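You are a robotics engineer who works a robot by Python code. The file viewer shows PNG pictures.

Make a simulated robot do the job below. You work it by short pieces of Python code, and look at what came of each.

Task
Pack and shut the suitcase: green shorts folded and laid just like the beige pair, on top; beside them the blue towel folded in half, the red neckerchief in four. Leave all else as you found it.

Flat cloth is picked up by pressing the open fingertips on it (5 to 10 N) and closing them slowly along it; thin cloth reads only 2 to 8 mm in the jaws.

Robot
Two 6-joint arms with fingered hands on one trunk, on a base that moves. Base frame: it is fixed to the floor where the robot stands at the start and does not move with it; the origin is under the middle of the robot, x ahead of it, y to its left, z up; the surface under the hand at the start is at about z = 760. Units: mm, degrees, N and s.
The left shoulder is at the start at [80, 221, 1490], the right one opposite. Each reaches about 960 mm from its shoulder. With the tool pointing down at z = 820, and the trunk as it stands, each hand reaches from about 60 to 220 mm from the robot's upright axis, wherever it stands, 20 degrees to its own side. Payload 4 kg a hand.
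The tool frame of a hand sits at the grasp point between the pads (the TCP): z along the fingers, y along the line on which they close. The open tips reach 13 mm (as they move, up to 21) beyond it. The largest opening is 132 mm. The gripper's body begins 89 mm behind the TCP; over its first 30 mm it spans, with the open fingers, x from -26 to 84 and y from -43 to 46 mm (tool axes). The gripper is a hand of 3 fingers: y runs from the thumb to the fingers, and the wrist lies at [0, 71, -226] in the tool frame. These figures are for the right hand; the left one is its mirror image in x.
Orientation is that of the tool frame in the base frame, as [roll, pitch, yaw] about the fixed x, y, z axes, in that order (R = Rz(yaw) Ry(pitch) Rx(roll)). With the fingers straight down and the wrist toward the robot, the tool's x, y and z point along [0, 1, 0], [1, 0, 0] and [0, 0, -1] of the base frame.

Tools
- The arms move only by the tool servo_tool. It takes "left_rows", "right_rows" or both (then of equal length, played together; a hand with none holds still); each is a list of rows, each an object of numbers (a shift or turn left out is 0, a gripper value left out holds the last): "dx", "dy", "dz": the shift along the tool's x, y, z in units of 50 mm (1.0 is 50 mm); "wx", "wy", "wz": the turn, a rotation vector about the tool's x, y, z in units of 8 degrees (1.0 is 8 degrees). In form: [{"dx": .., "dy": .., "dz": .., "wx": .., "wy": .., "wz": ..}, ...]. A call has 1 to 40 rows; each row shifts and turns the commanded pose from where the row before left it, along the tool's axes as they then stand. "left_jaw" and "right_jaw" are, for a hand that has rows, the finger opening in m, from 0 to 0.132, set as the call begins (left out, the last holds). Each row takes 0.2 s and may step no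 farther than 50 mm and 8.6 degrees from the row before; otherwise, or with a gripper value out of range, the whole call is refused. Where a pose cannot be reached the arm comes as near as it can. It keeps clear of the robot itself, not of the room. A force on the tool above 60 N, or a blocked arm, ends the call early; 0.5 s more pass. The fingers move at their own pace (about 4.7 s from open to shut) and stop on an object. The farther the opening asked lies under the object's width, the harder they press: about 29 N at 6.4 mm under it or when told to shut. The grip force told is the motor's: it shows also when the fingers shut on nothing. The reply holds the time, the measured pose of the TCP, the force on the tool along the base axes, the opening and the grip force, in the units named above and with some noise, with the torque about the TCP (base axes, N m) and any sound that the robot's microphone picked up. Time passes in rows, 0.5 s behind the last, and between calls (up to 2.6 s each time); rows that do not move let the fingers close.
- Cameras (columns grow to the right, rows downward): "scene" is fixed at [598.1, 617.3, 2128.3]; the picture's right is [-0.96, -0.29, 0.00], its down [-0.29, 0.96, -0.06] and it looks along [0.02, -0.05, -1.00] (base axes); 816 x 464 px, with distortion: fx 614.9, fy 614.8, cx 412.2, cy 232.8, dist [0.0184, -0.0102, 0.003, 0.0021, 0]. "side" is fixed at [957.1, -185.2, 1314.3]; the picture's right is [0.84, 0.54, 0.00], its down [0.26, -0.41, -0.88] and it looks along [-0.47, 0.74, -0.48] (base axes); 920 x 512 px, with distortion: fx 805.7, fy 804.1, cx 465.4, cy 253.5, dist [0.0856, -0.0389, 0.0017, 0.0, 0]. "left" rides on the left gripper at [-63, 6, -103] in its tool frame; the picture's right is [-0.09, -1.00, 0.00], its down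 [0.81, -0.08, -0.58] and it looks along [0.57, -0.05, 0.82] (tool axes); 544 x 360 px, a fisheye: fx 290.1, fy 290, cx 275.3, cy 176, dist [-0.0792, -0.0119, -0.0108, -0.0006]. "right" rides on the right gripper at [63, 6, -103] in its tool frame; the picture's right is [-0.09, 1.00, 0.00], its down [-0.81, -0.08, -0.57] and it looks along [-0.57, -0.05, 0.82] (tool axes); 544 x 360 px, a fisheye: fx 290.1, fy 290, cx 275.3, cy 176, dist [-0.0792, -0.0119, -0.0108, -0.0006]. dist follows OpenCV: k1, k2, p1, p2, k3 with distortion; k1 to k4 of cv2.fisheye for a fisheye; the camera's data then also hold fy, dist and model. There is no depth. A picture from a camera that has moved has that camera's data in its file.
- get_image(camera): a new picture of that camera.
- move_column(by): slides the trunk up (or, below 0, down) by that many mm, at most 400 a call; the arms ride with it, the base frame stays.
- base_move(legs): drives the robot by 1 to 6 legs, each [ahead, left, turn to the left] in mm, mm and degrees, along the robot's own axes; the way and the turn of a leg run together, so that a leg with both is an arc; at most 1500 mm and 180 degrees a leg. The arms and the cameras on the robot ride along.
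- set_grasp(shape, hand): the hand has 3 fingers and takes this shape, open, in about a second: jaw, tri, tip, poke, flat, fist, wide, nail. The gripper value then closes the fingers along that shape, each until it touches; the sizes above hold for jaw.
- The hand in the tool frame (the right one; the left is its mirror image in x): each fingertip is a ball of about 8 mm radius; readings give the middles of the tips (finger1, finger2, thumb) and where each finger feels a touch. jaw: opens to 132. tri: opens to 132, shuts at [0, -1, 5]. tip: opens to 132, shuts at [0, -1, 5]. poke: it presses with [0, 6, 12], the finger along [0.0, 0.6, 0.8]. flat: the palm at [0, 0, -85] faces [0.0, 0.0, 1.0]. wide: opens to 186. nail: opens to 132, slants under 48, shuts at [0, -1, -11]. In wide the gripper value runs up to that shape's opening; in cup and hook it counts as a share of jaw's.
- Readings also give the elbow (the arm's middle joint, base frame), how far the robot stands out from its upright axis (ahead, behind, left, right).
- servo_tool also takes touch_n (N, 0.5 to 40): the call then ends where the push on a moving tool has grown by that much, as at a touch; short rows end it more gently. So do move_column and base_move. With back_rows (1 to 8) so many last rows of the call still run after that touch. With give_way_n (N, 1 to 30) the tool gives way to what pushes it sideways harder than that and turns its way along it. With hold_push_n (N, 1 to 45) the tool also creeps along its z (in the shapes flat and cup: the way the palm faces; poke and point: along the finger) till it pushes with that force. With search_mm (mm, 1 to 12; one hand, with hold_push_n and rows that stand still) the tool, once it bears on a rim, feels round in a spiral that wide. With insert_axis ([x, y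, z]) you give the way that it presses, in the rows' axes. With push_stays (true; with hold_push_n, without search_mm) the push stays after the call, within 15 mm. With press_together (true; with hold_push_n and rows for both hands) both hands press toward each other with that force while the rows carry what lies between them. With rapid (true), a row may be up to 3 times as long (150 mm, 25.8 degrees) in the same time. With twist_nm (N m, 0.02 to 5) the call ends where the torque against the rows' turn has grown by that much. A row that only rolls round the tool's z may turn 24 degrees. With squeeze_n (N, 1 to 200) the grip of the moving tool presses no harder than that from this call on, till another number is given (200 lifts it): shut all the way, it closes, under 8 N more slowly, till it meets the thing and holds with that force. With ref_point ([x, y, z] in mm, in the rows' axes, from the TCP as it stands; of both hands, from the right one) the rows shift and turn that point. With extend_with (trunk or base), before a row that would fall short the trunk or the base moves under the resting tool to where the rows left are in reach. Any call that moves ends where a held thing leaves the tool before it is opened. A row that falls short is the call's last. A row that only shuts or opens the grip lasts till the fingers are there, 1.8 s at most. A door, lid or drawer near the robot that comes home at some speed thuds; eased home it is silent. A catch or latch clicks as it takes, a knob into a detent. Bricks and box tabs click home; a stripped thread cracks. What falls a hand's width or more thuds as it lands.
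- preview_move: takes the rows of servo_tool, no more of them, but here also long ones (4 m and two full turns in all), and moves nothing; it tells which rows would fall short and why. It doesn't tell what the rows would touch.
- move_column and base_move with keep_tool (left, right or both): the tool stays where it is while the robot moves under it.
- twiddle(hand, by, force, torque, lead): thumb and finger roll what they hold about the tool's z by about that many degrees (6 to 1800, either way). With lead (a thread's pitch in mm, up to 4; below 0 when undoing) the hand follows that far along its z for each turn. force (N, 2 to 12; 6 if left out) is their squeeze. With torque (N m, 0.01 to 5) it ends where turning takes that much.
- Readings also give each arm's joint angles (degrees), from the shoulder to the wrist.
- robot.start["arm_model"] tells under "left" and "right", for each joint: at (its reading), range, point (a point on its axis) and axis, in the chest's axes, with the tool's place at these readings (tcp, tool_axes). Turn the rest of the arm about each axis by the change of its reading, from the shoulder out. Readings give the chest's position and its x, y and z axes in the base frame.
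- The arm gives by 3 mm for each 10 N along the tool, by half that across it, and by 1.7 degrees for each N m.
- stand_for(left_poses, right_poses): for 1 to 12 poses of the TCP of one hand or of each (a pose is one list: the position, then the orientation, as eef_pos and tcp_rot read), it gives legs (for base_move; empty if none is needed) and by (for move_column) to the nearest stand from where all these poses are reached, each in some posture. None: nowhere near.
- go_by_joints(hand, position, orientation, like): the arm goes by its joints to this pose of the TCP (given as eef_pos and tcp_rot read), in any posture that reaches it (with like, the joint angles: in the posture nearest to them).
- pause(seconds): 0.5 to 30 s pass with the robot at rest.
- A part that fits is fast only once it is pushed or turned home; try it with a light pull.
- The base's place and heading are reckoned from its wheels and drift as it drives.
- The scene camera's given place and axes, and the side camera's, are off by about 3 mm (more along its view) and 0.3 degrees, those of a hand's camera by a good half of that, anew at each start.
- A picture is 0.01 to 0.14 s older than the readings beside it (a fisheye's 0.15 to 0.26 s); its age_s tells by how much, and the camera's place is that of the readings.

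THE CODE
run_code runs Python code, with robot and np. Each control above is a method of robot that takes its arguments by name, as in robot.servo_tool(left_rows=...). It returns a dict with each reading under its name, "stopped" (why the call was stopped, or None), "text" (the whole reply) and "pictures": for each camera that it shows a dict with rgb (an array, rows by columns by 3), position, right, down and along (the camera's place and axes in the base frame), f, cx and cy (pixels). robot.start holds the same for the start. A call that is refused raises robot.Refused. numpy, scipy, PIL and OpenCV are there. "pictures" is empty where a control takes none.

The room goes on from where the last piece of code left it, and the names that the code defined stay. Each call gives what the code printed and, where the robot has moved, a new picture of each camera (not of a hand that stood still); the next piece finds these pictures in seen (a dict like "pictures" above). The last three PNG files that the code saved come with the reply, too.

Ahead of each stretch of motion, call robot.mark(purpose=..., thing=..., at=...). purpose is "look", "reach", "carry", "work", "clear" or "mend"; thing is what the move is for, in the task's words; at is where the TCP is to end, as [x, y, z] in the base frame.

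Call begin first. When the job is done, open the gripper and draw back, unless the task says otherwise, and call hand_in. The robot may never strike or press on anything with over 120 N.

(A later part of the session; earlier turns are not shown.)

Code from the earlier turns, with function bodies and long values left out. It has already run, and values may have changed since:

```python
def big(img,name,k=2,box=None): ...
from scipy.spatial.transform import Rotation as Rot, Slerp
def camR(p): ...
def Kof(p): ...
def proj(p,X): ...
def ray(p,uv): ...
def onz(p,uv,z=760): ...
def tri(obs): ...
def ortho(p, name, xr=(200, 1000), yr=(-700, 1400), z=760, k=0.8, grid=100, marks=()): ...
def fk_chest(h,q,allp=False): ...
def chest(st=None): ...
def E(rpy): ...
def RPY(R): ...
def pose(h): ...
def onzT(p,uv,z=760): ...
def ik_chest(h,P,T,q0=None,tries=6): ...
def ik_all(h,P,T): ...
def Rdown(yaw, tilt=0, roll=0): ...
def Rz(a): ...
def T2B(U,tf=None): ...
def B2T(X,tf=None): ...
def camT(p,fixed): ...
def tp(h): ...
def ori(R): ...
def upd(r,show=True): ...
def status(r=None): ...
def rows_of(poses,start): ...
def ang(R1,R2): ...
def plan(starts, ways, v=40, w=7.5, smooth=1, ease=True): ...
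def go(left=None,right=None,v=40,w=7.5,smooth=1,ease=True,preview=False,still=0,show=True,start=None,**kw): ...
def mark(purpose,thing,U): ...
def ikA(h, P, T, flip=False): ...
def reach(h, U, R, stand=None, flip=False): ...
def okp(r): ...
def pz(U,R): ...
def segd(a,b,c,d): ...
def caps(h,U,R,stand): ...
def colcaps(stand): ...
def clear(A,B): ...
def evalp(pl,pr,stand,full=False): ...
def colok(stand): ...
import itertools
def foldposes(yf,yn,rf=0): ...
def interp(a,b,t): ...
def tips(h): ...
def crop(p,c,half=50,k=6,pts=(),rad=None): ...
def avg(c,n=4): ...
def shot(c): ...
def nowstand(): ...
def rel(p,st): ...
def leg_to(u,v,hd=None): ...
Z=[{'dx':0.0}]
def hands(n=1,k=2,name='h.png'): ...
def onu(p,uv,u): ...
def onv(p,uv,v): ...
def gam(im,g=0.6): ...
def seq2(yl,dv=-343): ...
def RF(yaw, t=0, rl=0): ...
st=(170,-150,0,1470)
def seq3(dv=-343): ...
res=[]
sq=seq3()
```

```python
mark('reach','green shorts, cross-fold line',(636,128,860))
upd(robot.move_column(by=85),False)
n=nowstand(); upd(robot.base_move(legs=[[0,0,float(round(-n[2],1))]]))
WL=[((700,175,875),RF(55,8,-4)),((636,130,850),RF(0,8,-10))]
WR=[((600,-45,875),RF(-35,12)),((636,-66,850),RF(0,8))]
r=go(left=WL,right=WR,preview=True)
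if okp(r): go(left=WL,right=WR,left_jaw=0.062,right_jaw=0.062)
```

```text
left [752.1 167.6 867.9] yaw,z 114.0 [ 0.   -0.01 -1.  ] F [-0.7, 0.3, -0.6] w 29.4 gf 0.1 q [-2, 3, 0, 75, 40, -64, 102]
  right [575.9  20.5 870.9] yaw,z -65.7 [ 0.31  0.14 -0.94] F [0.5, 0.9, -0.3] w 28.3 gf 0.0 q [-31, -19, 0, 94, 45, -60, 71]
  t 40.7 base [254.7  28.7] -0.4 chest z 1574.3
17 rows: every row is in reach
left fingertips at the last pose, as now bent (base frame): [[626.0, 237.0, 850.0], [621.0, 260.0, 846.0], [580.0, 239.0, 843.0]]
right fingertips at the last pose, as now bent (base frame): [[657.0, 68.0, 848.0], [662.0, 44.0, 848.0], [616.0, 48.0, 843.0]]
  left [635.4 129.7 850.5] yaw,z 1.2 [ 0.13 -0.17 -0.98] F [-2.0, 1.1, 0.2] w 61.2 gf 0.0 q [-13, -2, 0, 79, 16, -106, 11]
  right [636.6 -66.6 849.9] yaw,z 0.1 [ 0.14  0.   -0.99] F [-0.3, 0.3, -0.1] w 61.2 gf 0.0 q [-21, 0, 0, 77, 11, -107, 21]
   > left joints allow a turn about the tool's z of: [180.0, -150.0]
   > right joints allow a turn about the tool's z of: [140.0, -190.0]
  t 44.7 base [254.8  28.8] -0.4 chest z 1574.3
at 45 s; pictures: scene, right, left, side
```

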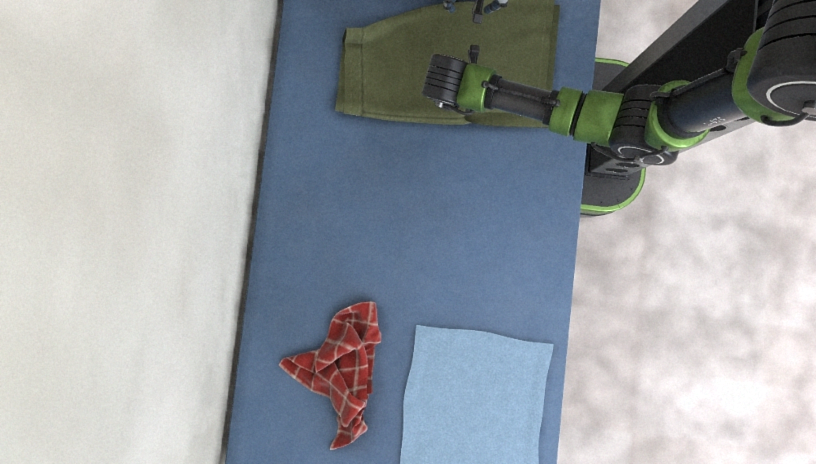

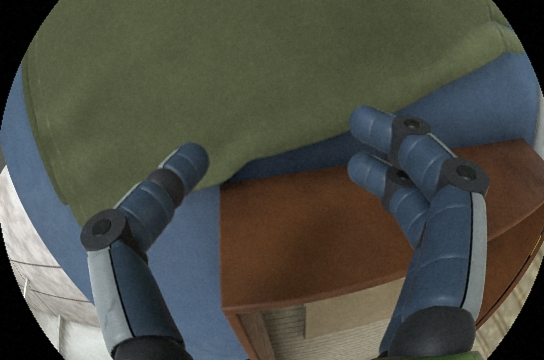

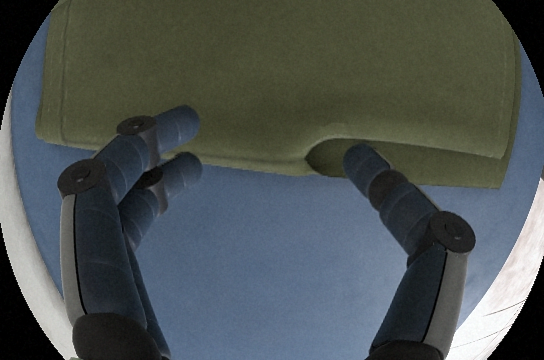

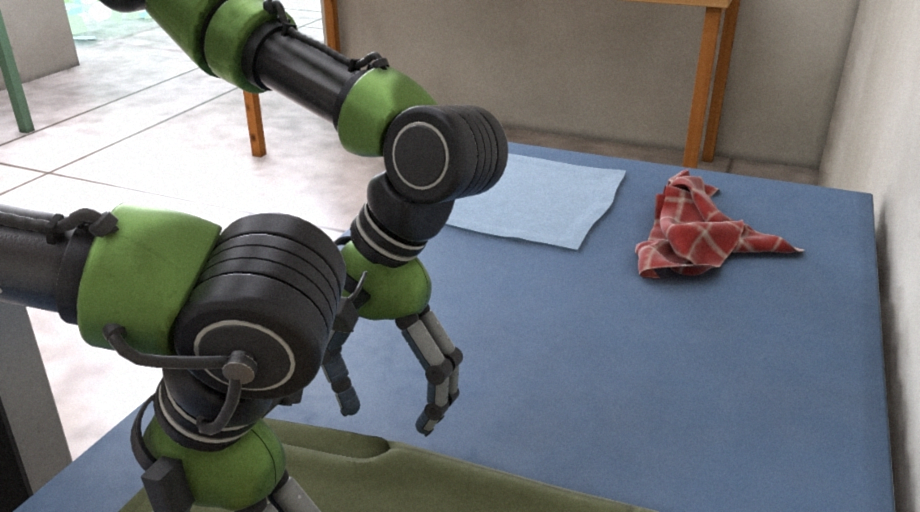

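```python
S=avg('scene',3); S['rgb']=gam(S['rgb']); ortho(S,'o3.png',xr=(380,980),yr=(-160,260),z=767,k=2,grid=50)
L=avg('left',3); R=avg('right',3); L['rgb']=gam(L['rgb']); R['rgb']=gam(R['rgb'])
ortho(L,'o1.png',xr=(400,950),yr=(0,260),z=767,k=2,grid=20)
ortho(R,'o2.png',xr=(400,950),yr=(-200,100),z=765,k=2,grid=20)
print('rim corner',onv(R,[(222,304)],-134),'foot',onz(R,[(220,183)],760), onz(R,[(527,140)],760))
```

```text
rim corner [[ 599.  -134.   872.8]] foot [[ 598.3 -135.4  760. ]] [[1027.  -143.5  760. ]]
at 45 s; pictures: o3.png, o1.png, o2.png
```

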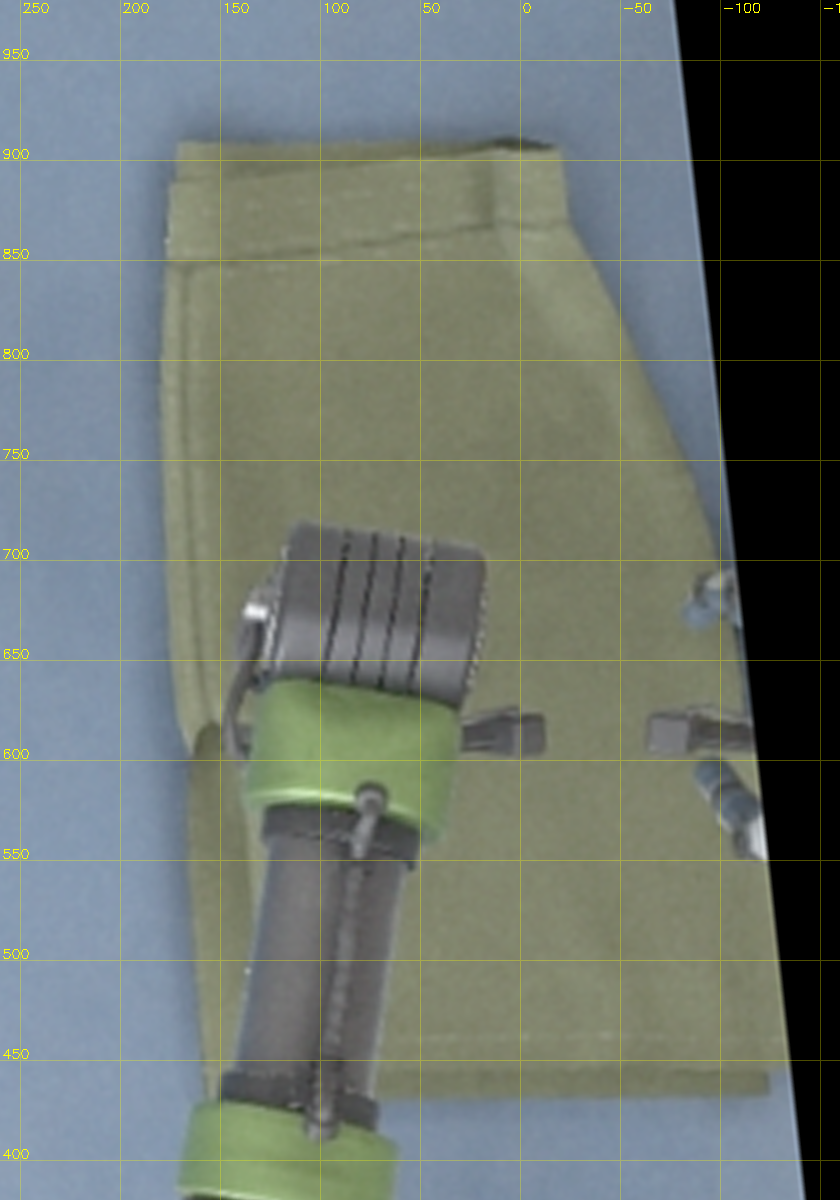

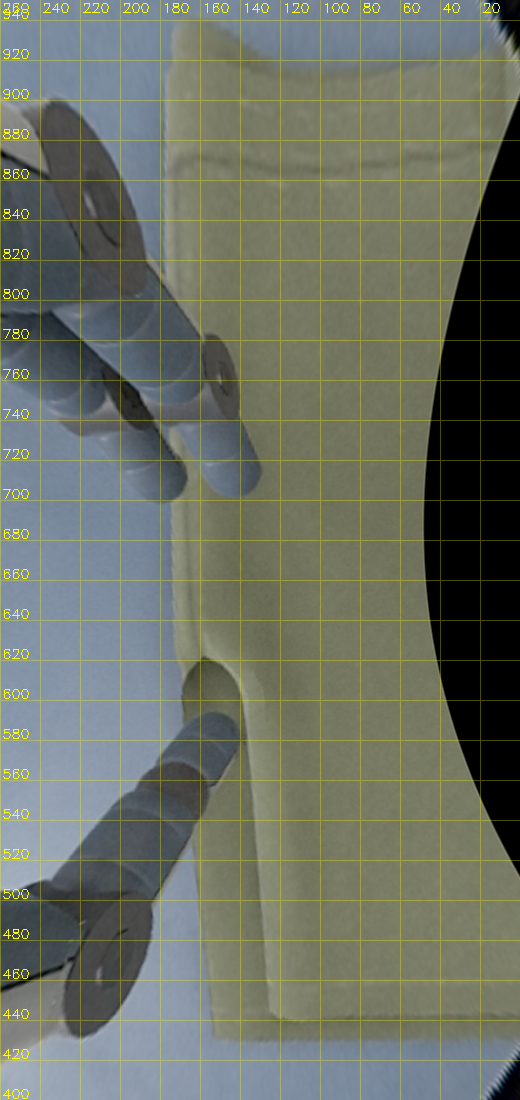

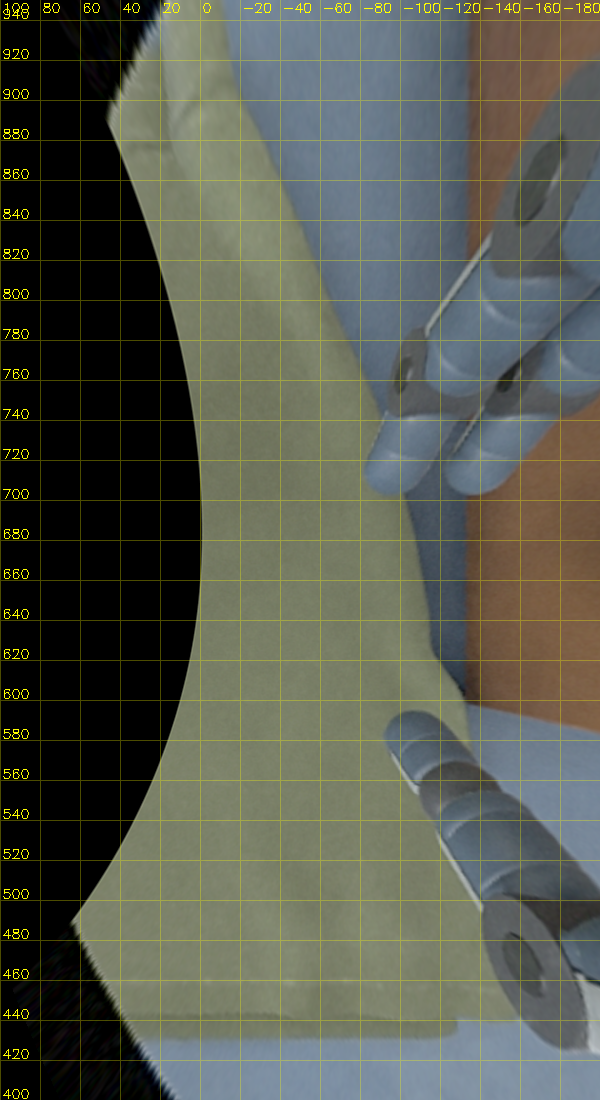

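```python
mark('reach','green shorts, cross-fold line',(636,114,781))
RLp=RF(0,-1,-8); RRp=RF(0,0)
go(left=[((636,114,815),RLp),((636,114,790),None)],right=[((636,-70,815),RRp),((636,-70,790),None)],v=20,show=False)
upd(robot.servo_tool(left_rows=Z*5,right_rows=Z*5,hold_push_n=3))
mark('work','green shorts, even the two halves',(636,134,781))
upd(robot.servo_tool(left_rows=[{'dx':0.08}]*5,right_rows=[{'dx':0.08}]*5,hold_push_n=3))
S=avg('scene',3); S['rgb']=gam(S['rgb']); ortho(S,'o3.png',xr=(380,980),yr=(-160,260),z=767,k=2,grid=50)
```

```text
left [636.7 113.3 784.8] yaw,z 0.2 [-0.01 -0.14 -0.99] F [-1.8, 0.9, -0.5] w 61.2 gf 0.2 q [-15, 11, 0, 48, 16, -98, 9]
  right [635.9 -70.  785.2] yaw,z 0.1 [-0.  0. -1.] F [0.0, 0.4, -0.1] w 61.2 gf 0.0 q [-19, 12, 0, 48, 12, -98, 16]
   > left joints allow a turn about the tool's z of: [180.0, -150.0]
   > right joints allow a turn about the tool's z of: [140.0, -190.0]
  t 47.9 base [254.8  28.8] -0.4 chest z 1574.3
  left [637.8 131.3 778.7] yaw,z 0.0 [-0.01 -0.14 -0.99] F [-2.6, -2.0, 5.5] w 61.9 gf 0.1 q [-12, 11, 0, 47, 15, -97, 6]
  right [635.1 -49.6 780.8] yaw,z 0.1 [-0.  0. -1.] F [-0.3, -0.7, 0.1] w 61.2 gf 0.0 q [-22, 14, 0, 44, 14, -96, 18]
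   > left joints allow a turn about the tool's z of: [180.0, -150.0]
   > right joints allow a turn about the tool's z of: [140.0, -190.0]
  t 49.5 base [254.7  28.7] -0.4 chest z 1574.4
at 50 s; pictures: scene, right, left, side, o3.png
```

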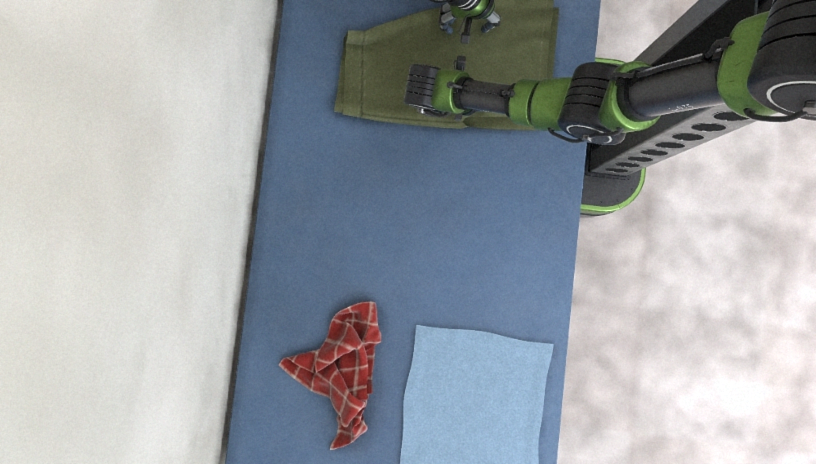

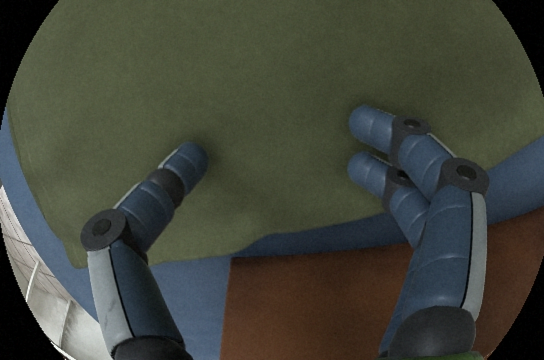

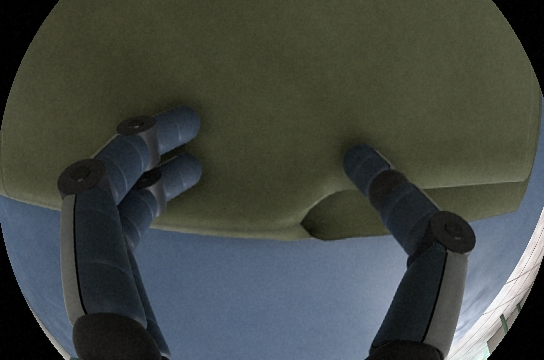

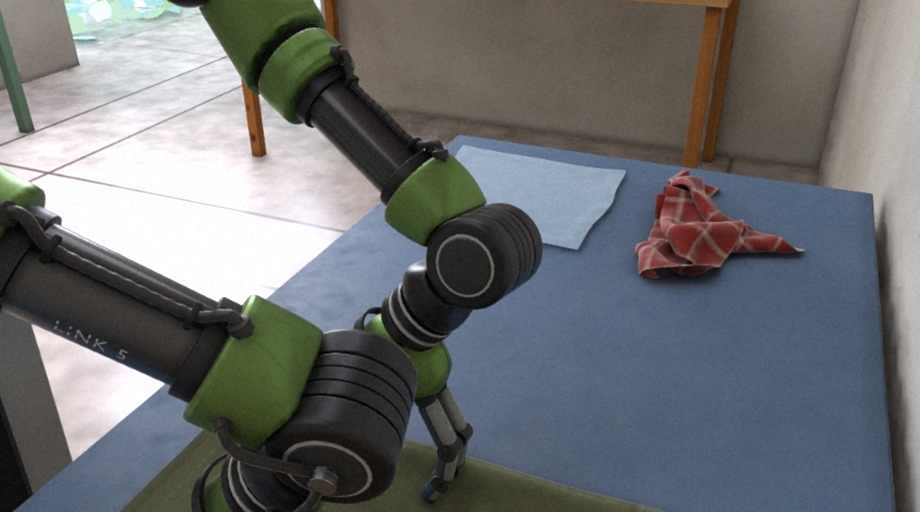

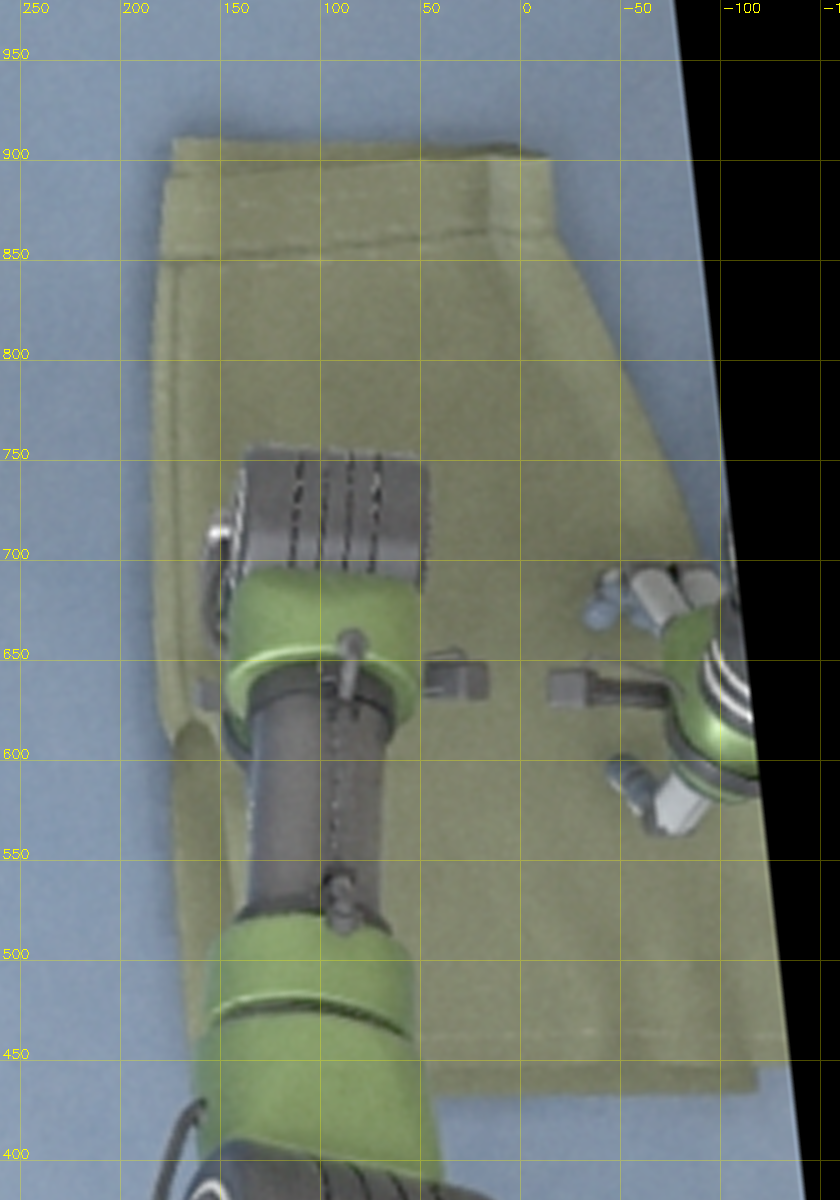

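```python
mark('work','green shorts, pinch on the cross-fold line',(637,131,778))
upd(robot.servo_tool(left_rows=Z*6,right_rows=[{'dx':-0.1}]*2+Z*4,hold_push_n=8))
upd(robot.servo_tool(left_rows=Z*14,right_rows=Z*14,left_jaw=0.0,right_jaw=0.0,hold_push_n=8))
hands(2)
```

```text
left [637.6 131.2 778.6] yaw,z -0.0 [-0.   -0.14 -0.99] F [-3.0, -3.5, 8.0] w 61.6 gf 0.0 q [-12, 11, 0, 47, 15, -97, 6]
  right [636.1 -56.8 777.9] yaw,z 0.3 [ 0.01  0.01 -1.  ] F [-2.3, 6.0, 8.6] w 61.2 gf 0.1 q [-20, 14, 0, 44, 13, -95, 16]
   > left joints allow a turn about the tool's z of: [180.0, -150.0]
   > right joints allow a turn about the tool's z of: [140.0, -190.0]
  t 50.9 base [254.7  28.9] -0.4 chest z 1574.4
  left [637.9 131.1 778.1] yaw,z 0.3 [-0.01 -0.15 -0.99] F [-2.0, -2.7, 7.8] w 10.1 gf 29.2 q [-12, 12, 0, 46, 15, -97, 6]
  right [636.7 -58.1 776.7] yaw,z 0.2 [ 0.01  0.   -1.  ] F [-1.5, 3.1, 8.2] w 14.0 gf 29.5 q [-20, 14, 0, 43, 12, -95, 16]
   > left joints allow a turn about the tool's z of: [180.0, -150.0]
   > right joints allow a turn about the tool's z of: [140.0, -190.0]
  t 57.9 base [254.8  28.8] -0.4 chest z 1574.3
at 58 s; pictures: scene, right, left, side, h.png
```

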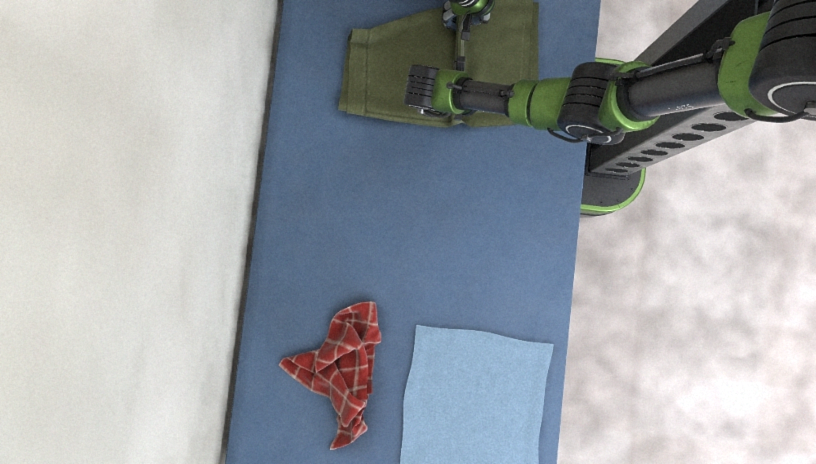

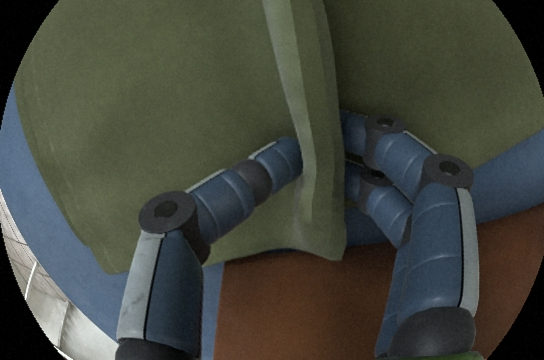

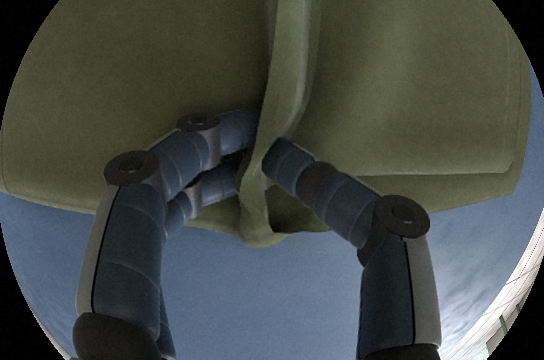

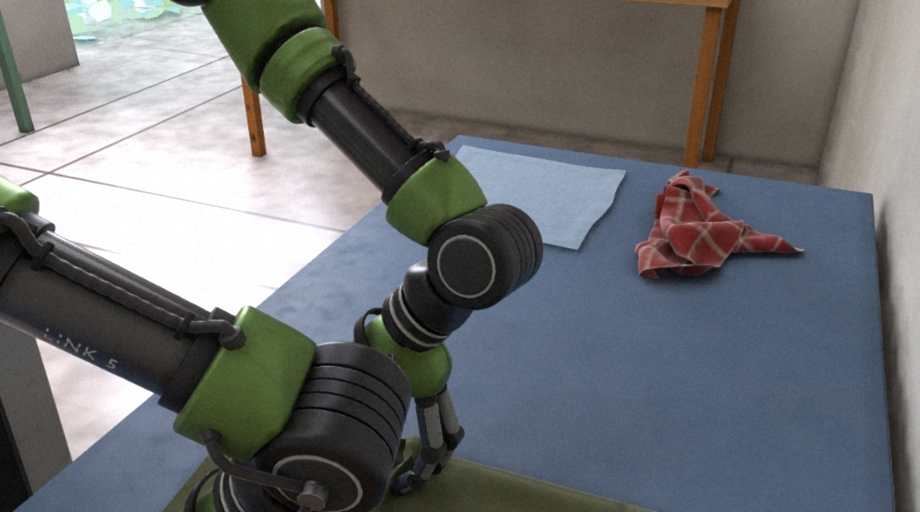

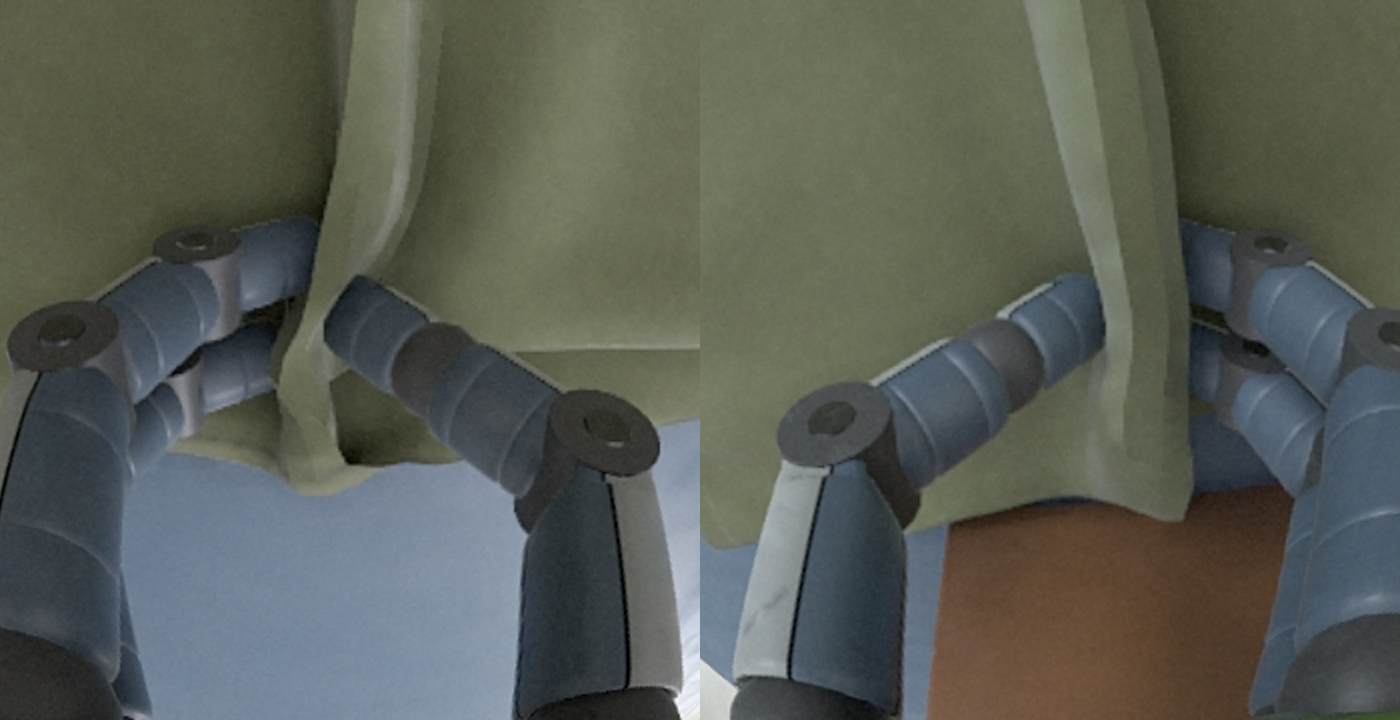

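```python
mark('carry','green shorts',(655,145,900))
go(left=[((638,136,815),RF(0,6,-8)),((655,146,900),RF(0,26,-8))],right=[((637,-53,814),RF(0,6)),((654,-43,899),RF(0,26))],v=18,w=5)
```

```text
left [655.1 145.  897.3] yaw,z 3.6 [ 0.43 -0.13 -0.89] F [1.1, -4.0, -1.1] w 4.9 gf 29.2 q [-14, -13, 0, 97, 11, -96, 13]
  right [653.8 -44.  896.6] yaw,z -0.3 [ 0.43 -0.   -0.9 ] F [-1.3, 5.1, -2.1] w 13.6 gf 29.1 q [-28, -8, 0, 93, 7, -98, 28]
   > left joints allow a turn about the tool's z of: [190.0, -150.0]
   > right joints allow a turn about the tool's z of: [130.0, -200.0]
  t 60.1 base [254.8  28.8] -0.4 chest z 1574.3
at 60 s; pictures: scene, right, left, side
```

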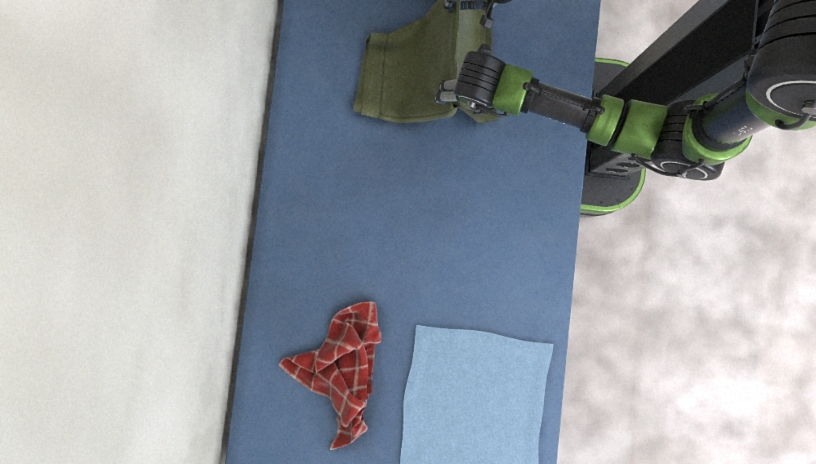

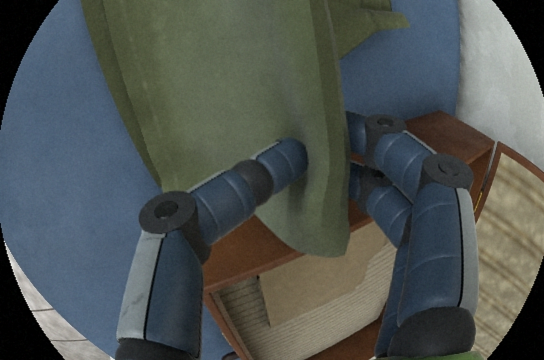

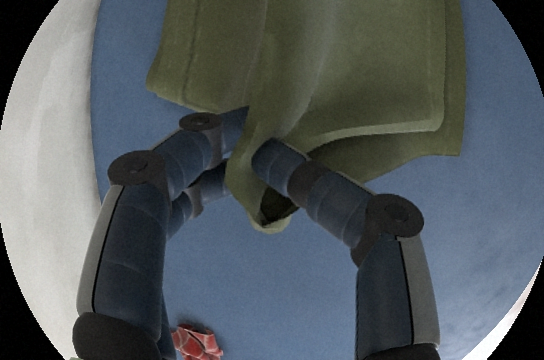

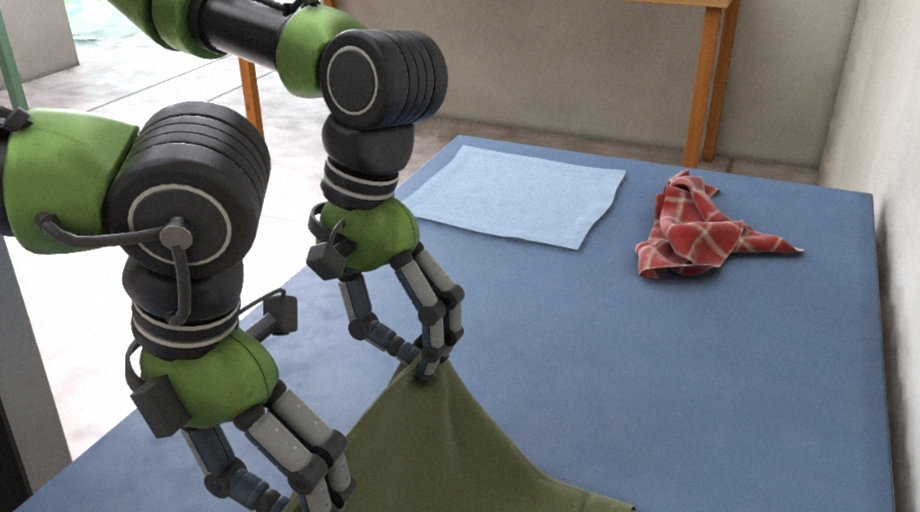

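```python
L=avg('left',3); R=avg('right',3); big(gam(L['rgb']),'l.png',3); big(gam(R['rgb']),'r.png',3)
print('lid edge pts', onv(R,[(497,145),(520,155),(543,172)],-137), 'hinge corner',onv(R,[(492,143)],-137))
```

```text
lid edge pts [[ 986.6 -137.   883.9]
 [1009.  -137.   925.4]
 [1021.  -137.   981.8]] hinge corner [[ 982.3 -137.   875.6]]
at 60 s; pictures: l.png, r.png
```

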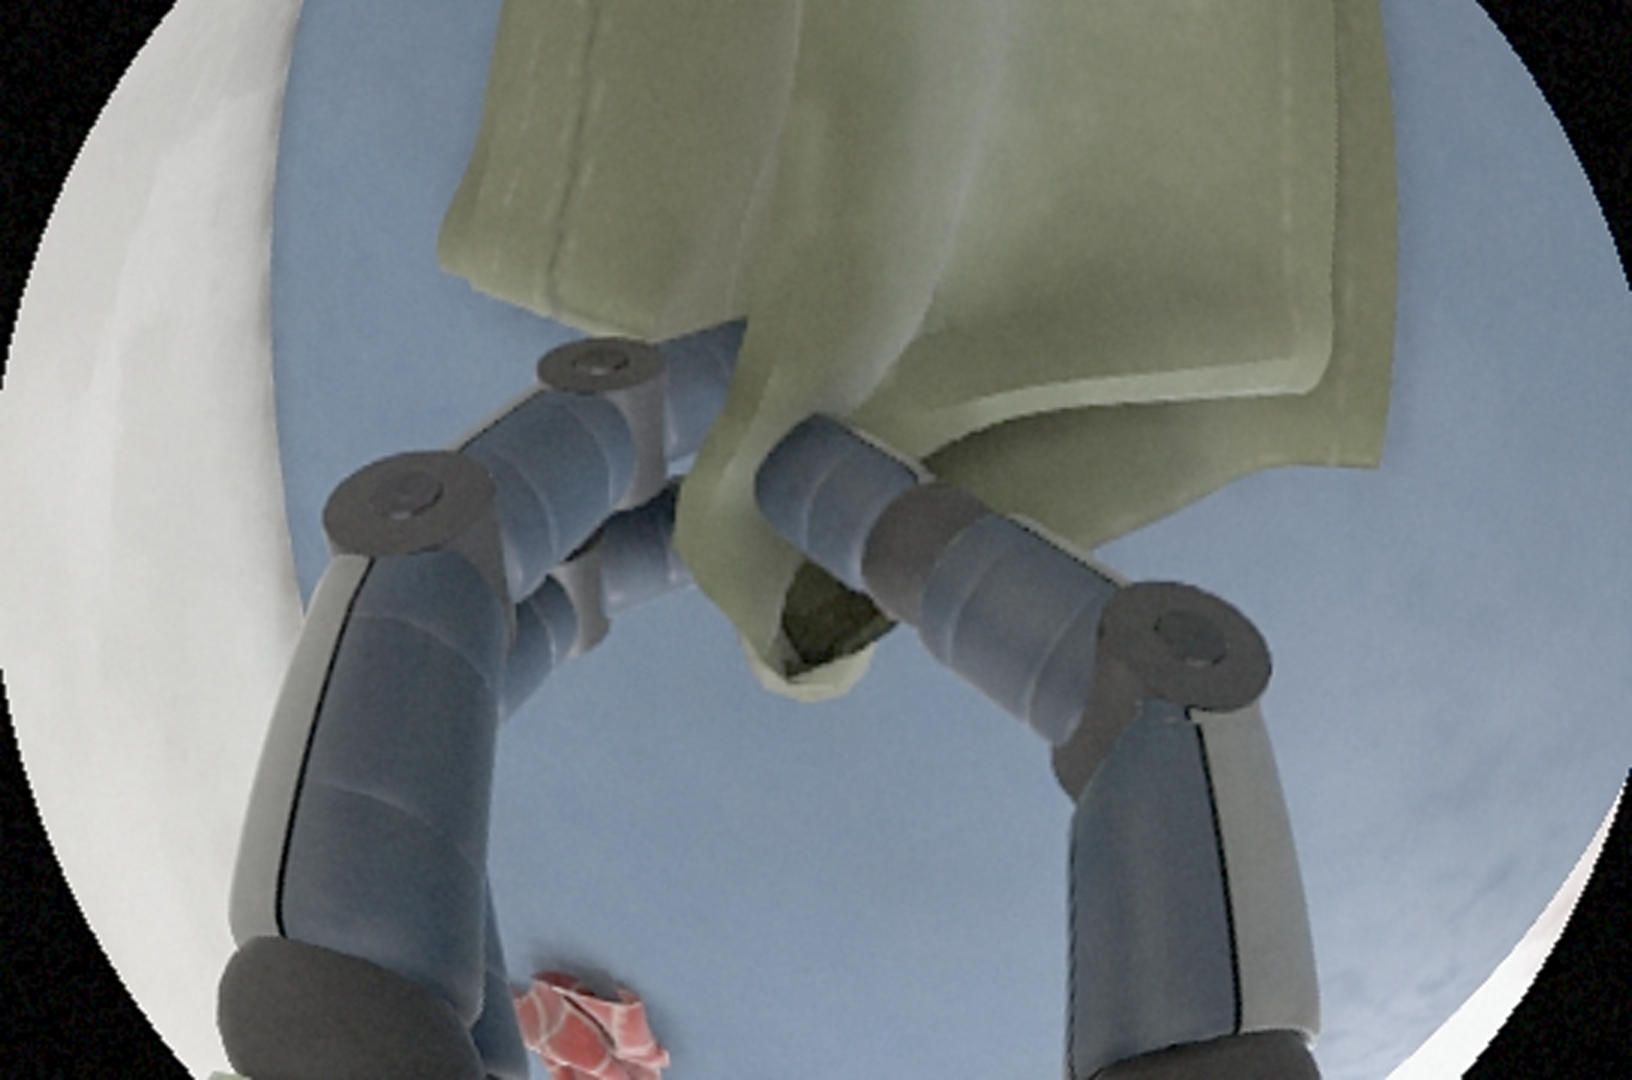

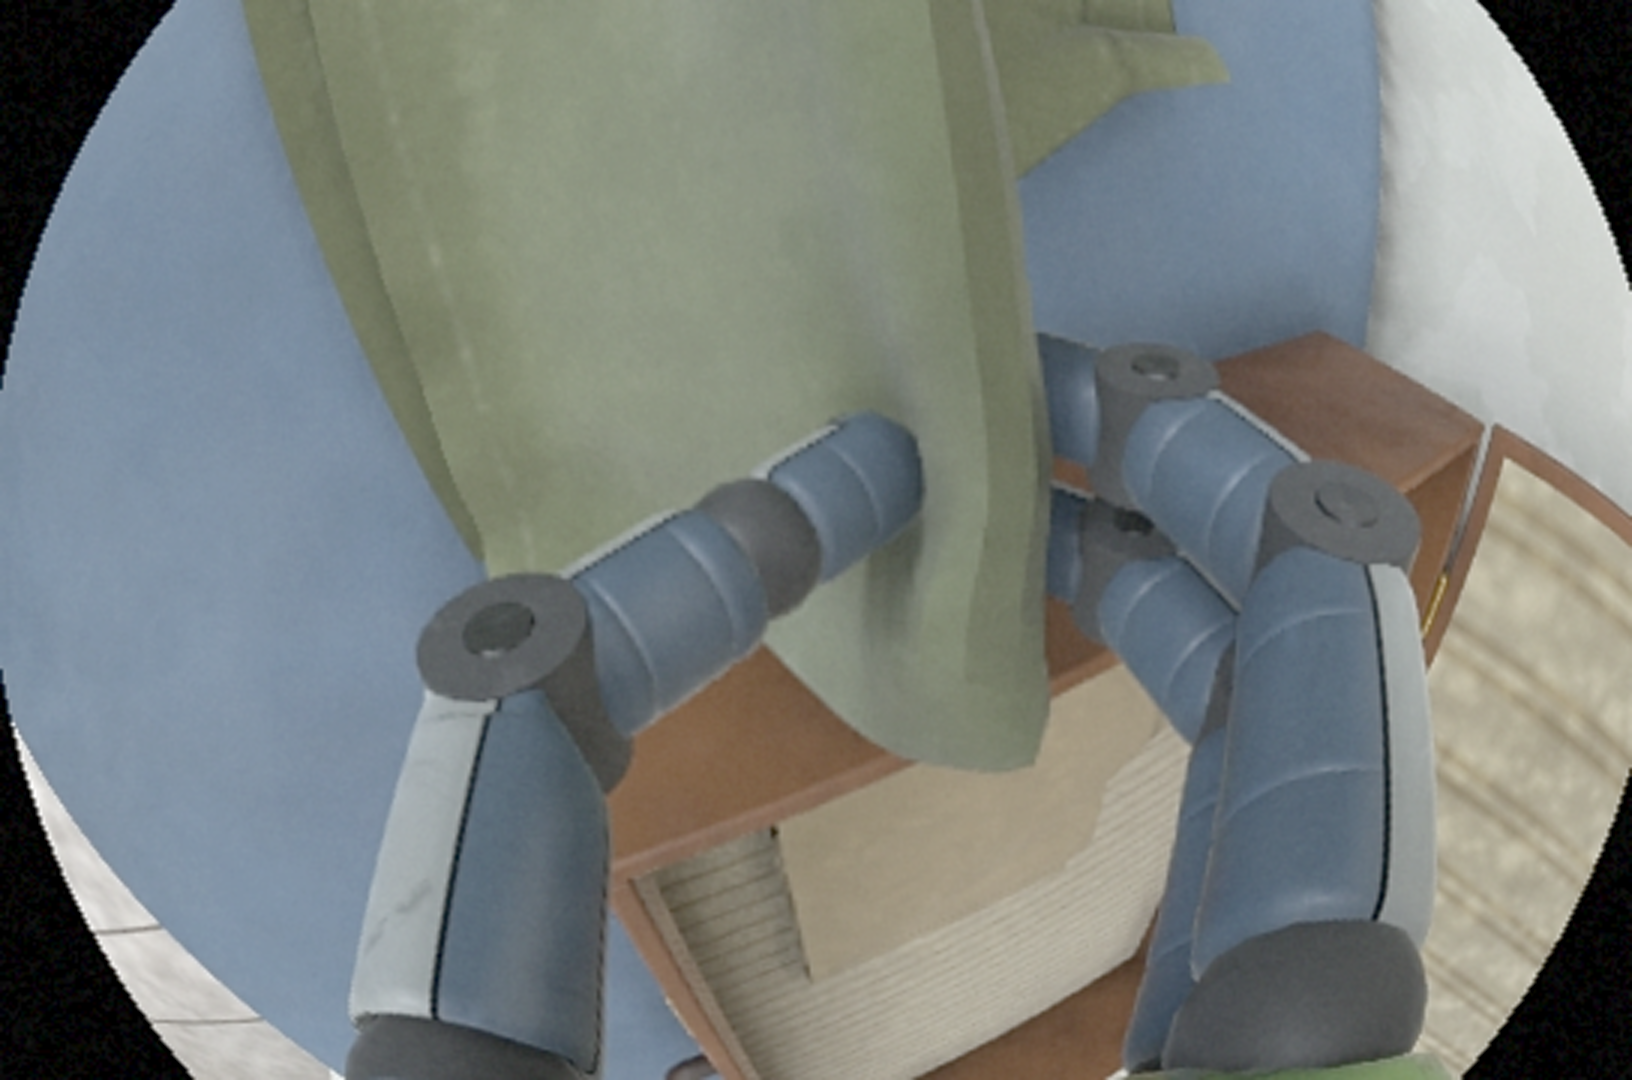

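```python
def Ry_(t): return Rot.from_euler('y',-t,degrees=True).as_matrix()
def pair(u,v,z,t,sep=187): return ((u,v+sep/2,z),Ry_(t)@RLp),((u,v-sep/2,z),Ry_(t))  if False else ((u,v-sep/2,z),Ry_(t)@RRp)
def go2(ws,**kw): return go(left=[w[0] for w in ws],right=[w[1] for w in ws],**kw)
ws=[pair(705,52,1020,50),pair(790,52,1178,72)]
r=go2(ws,v=28,w=6,preview=True)
mark('carry','green shorts',(790,145,1178))
if okp(r): go2(ws,v=28,w=6)
```

```text
13 rows: every row is in reach
left fingertips at the last pose, as now bent (base frame): [[761.0, 277.0, 1186.0], [757.0, 301.0, 1193.0], [750.0, 288.0, 1177.0]]
right fingertips at the last pose, as now bent (base frame): [[793.0, 118.0, 1202.0], [798.0, 95.0, 1200.0], [785.0, 105.0, 1183.0]]
  left [ 789.   145.1 1177.6] yaw,z -1.2 [ 0.93 -0.14 -0.33] F [1.0, -1.6, -1.3] w 2.4 gf 29.0 q [-15, -13, 0, 130, -2, -85, 8]
  right [ 790.5  -41.2 1178.2] yaw,z 0.5 [ 0.95  0.   -0.31] F [0.1, 4.5, -2.2] w 13.6 gf 28.8 q [-30, -9, 0, 125, -15, -88, 26]
   > left joints allow a turn about the tool's z of: [180.0, -150.0]
   > right joints allow a turn about the tool's z of: [120.0, -210.0]
  t 63.5 base [254.8  28.8] -0.4 chest z 1574.3
at 64 s; pictures: scene, right, left, side
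```

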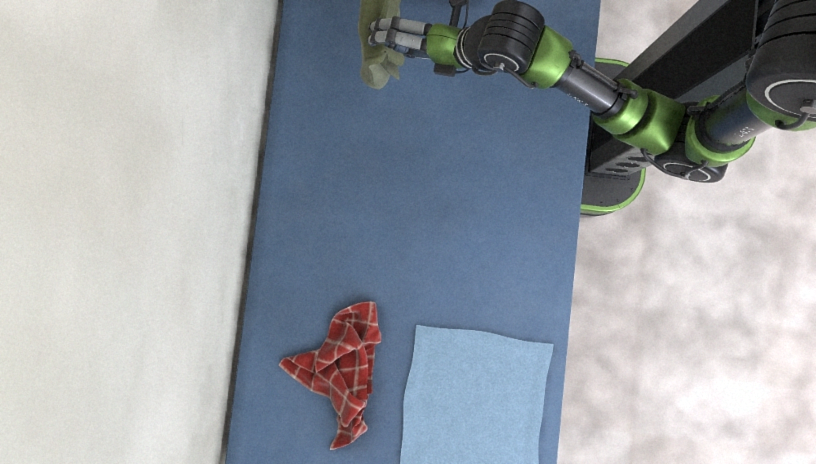

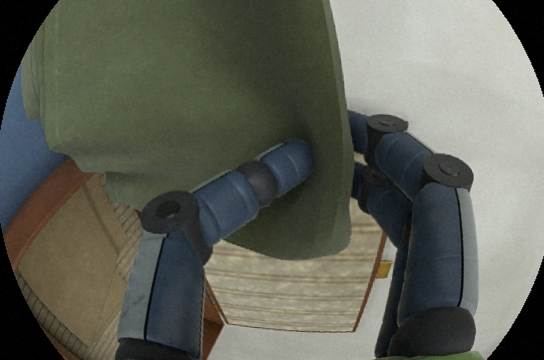

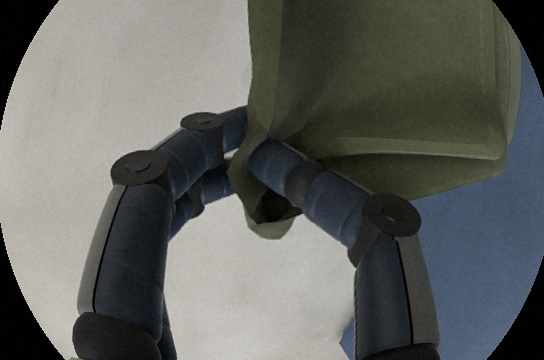

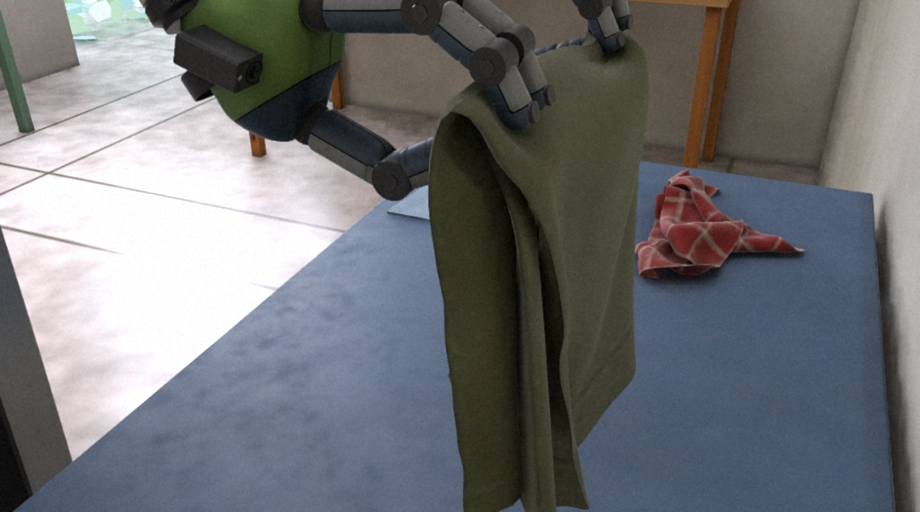

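```python
Dd=avg('side',3); R=avg('right',3); S=avg('scene',2)
big(gam(Dd['rgb']),'d.png',2,(300,0,800,512)); big(gam(R['rgb']),'r.png',3)
for v in(170,185,200): print('waist left corner',onv(Dd,[(634,375)],v))
for v in(-10,10): print('waist right corner',onv(Dd,[(586,508)],v))
print('scene: hanging edge',onz(S,[(360,30),(360,80),(378,88),(403,60)],1170))
print('lid far edge',onv(R,[(226,325),(355,331)],-785))
Rlid1=R
```

```text
waist left corner [[833.8 170.  916.8]]
waist left corner [[831.7 185.  905.5]]
waist left corner [[829.7 200.  894.2]]
waist right corner [[840.  -10.  949.2]]
waist right corner [[836.1  10.  928.2]]
scene: hanging edge [[ 822.5  134.6 1170. ]
 [ 813.2  214.9 1170. ]
 [ 783.4  224.6 1170. ]
 [ 749.1  175.4 1170. ]]
lid far edge [[ 983.7 -785.   883.3]
 [1058.3 -785.  1269.3]]
at 67 s; pictures: d.png, r.png
```

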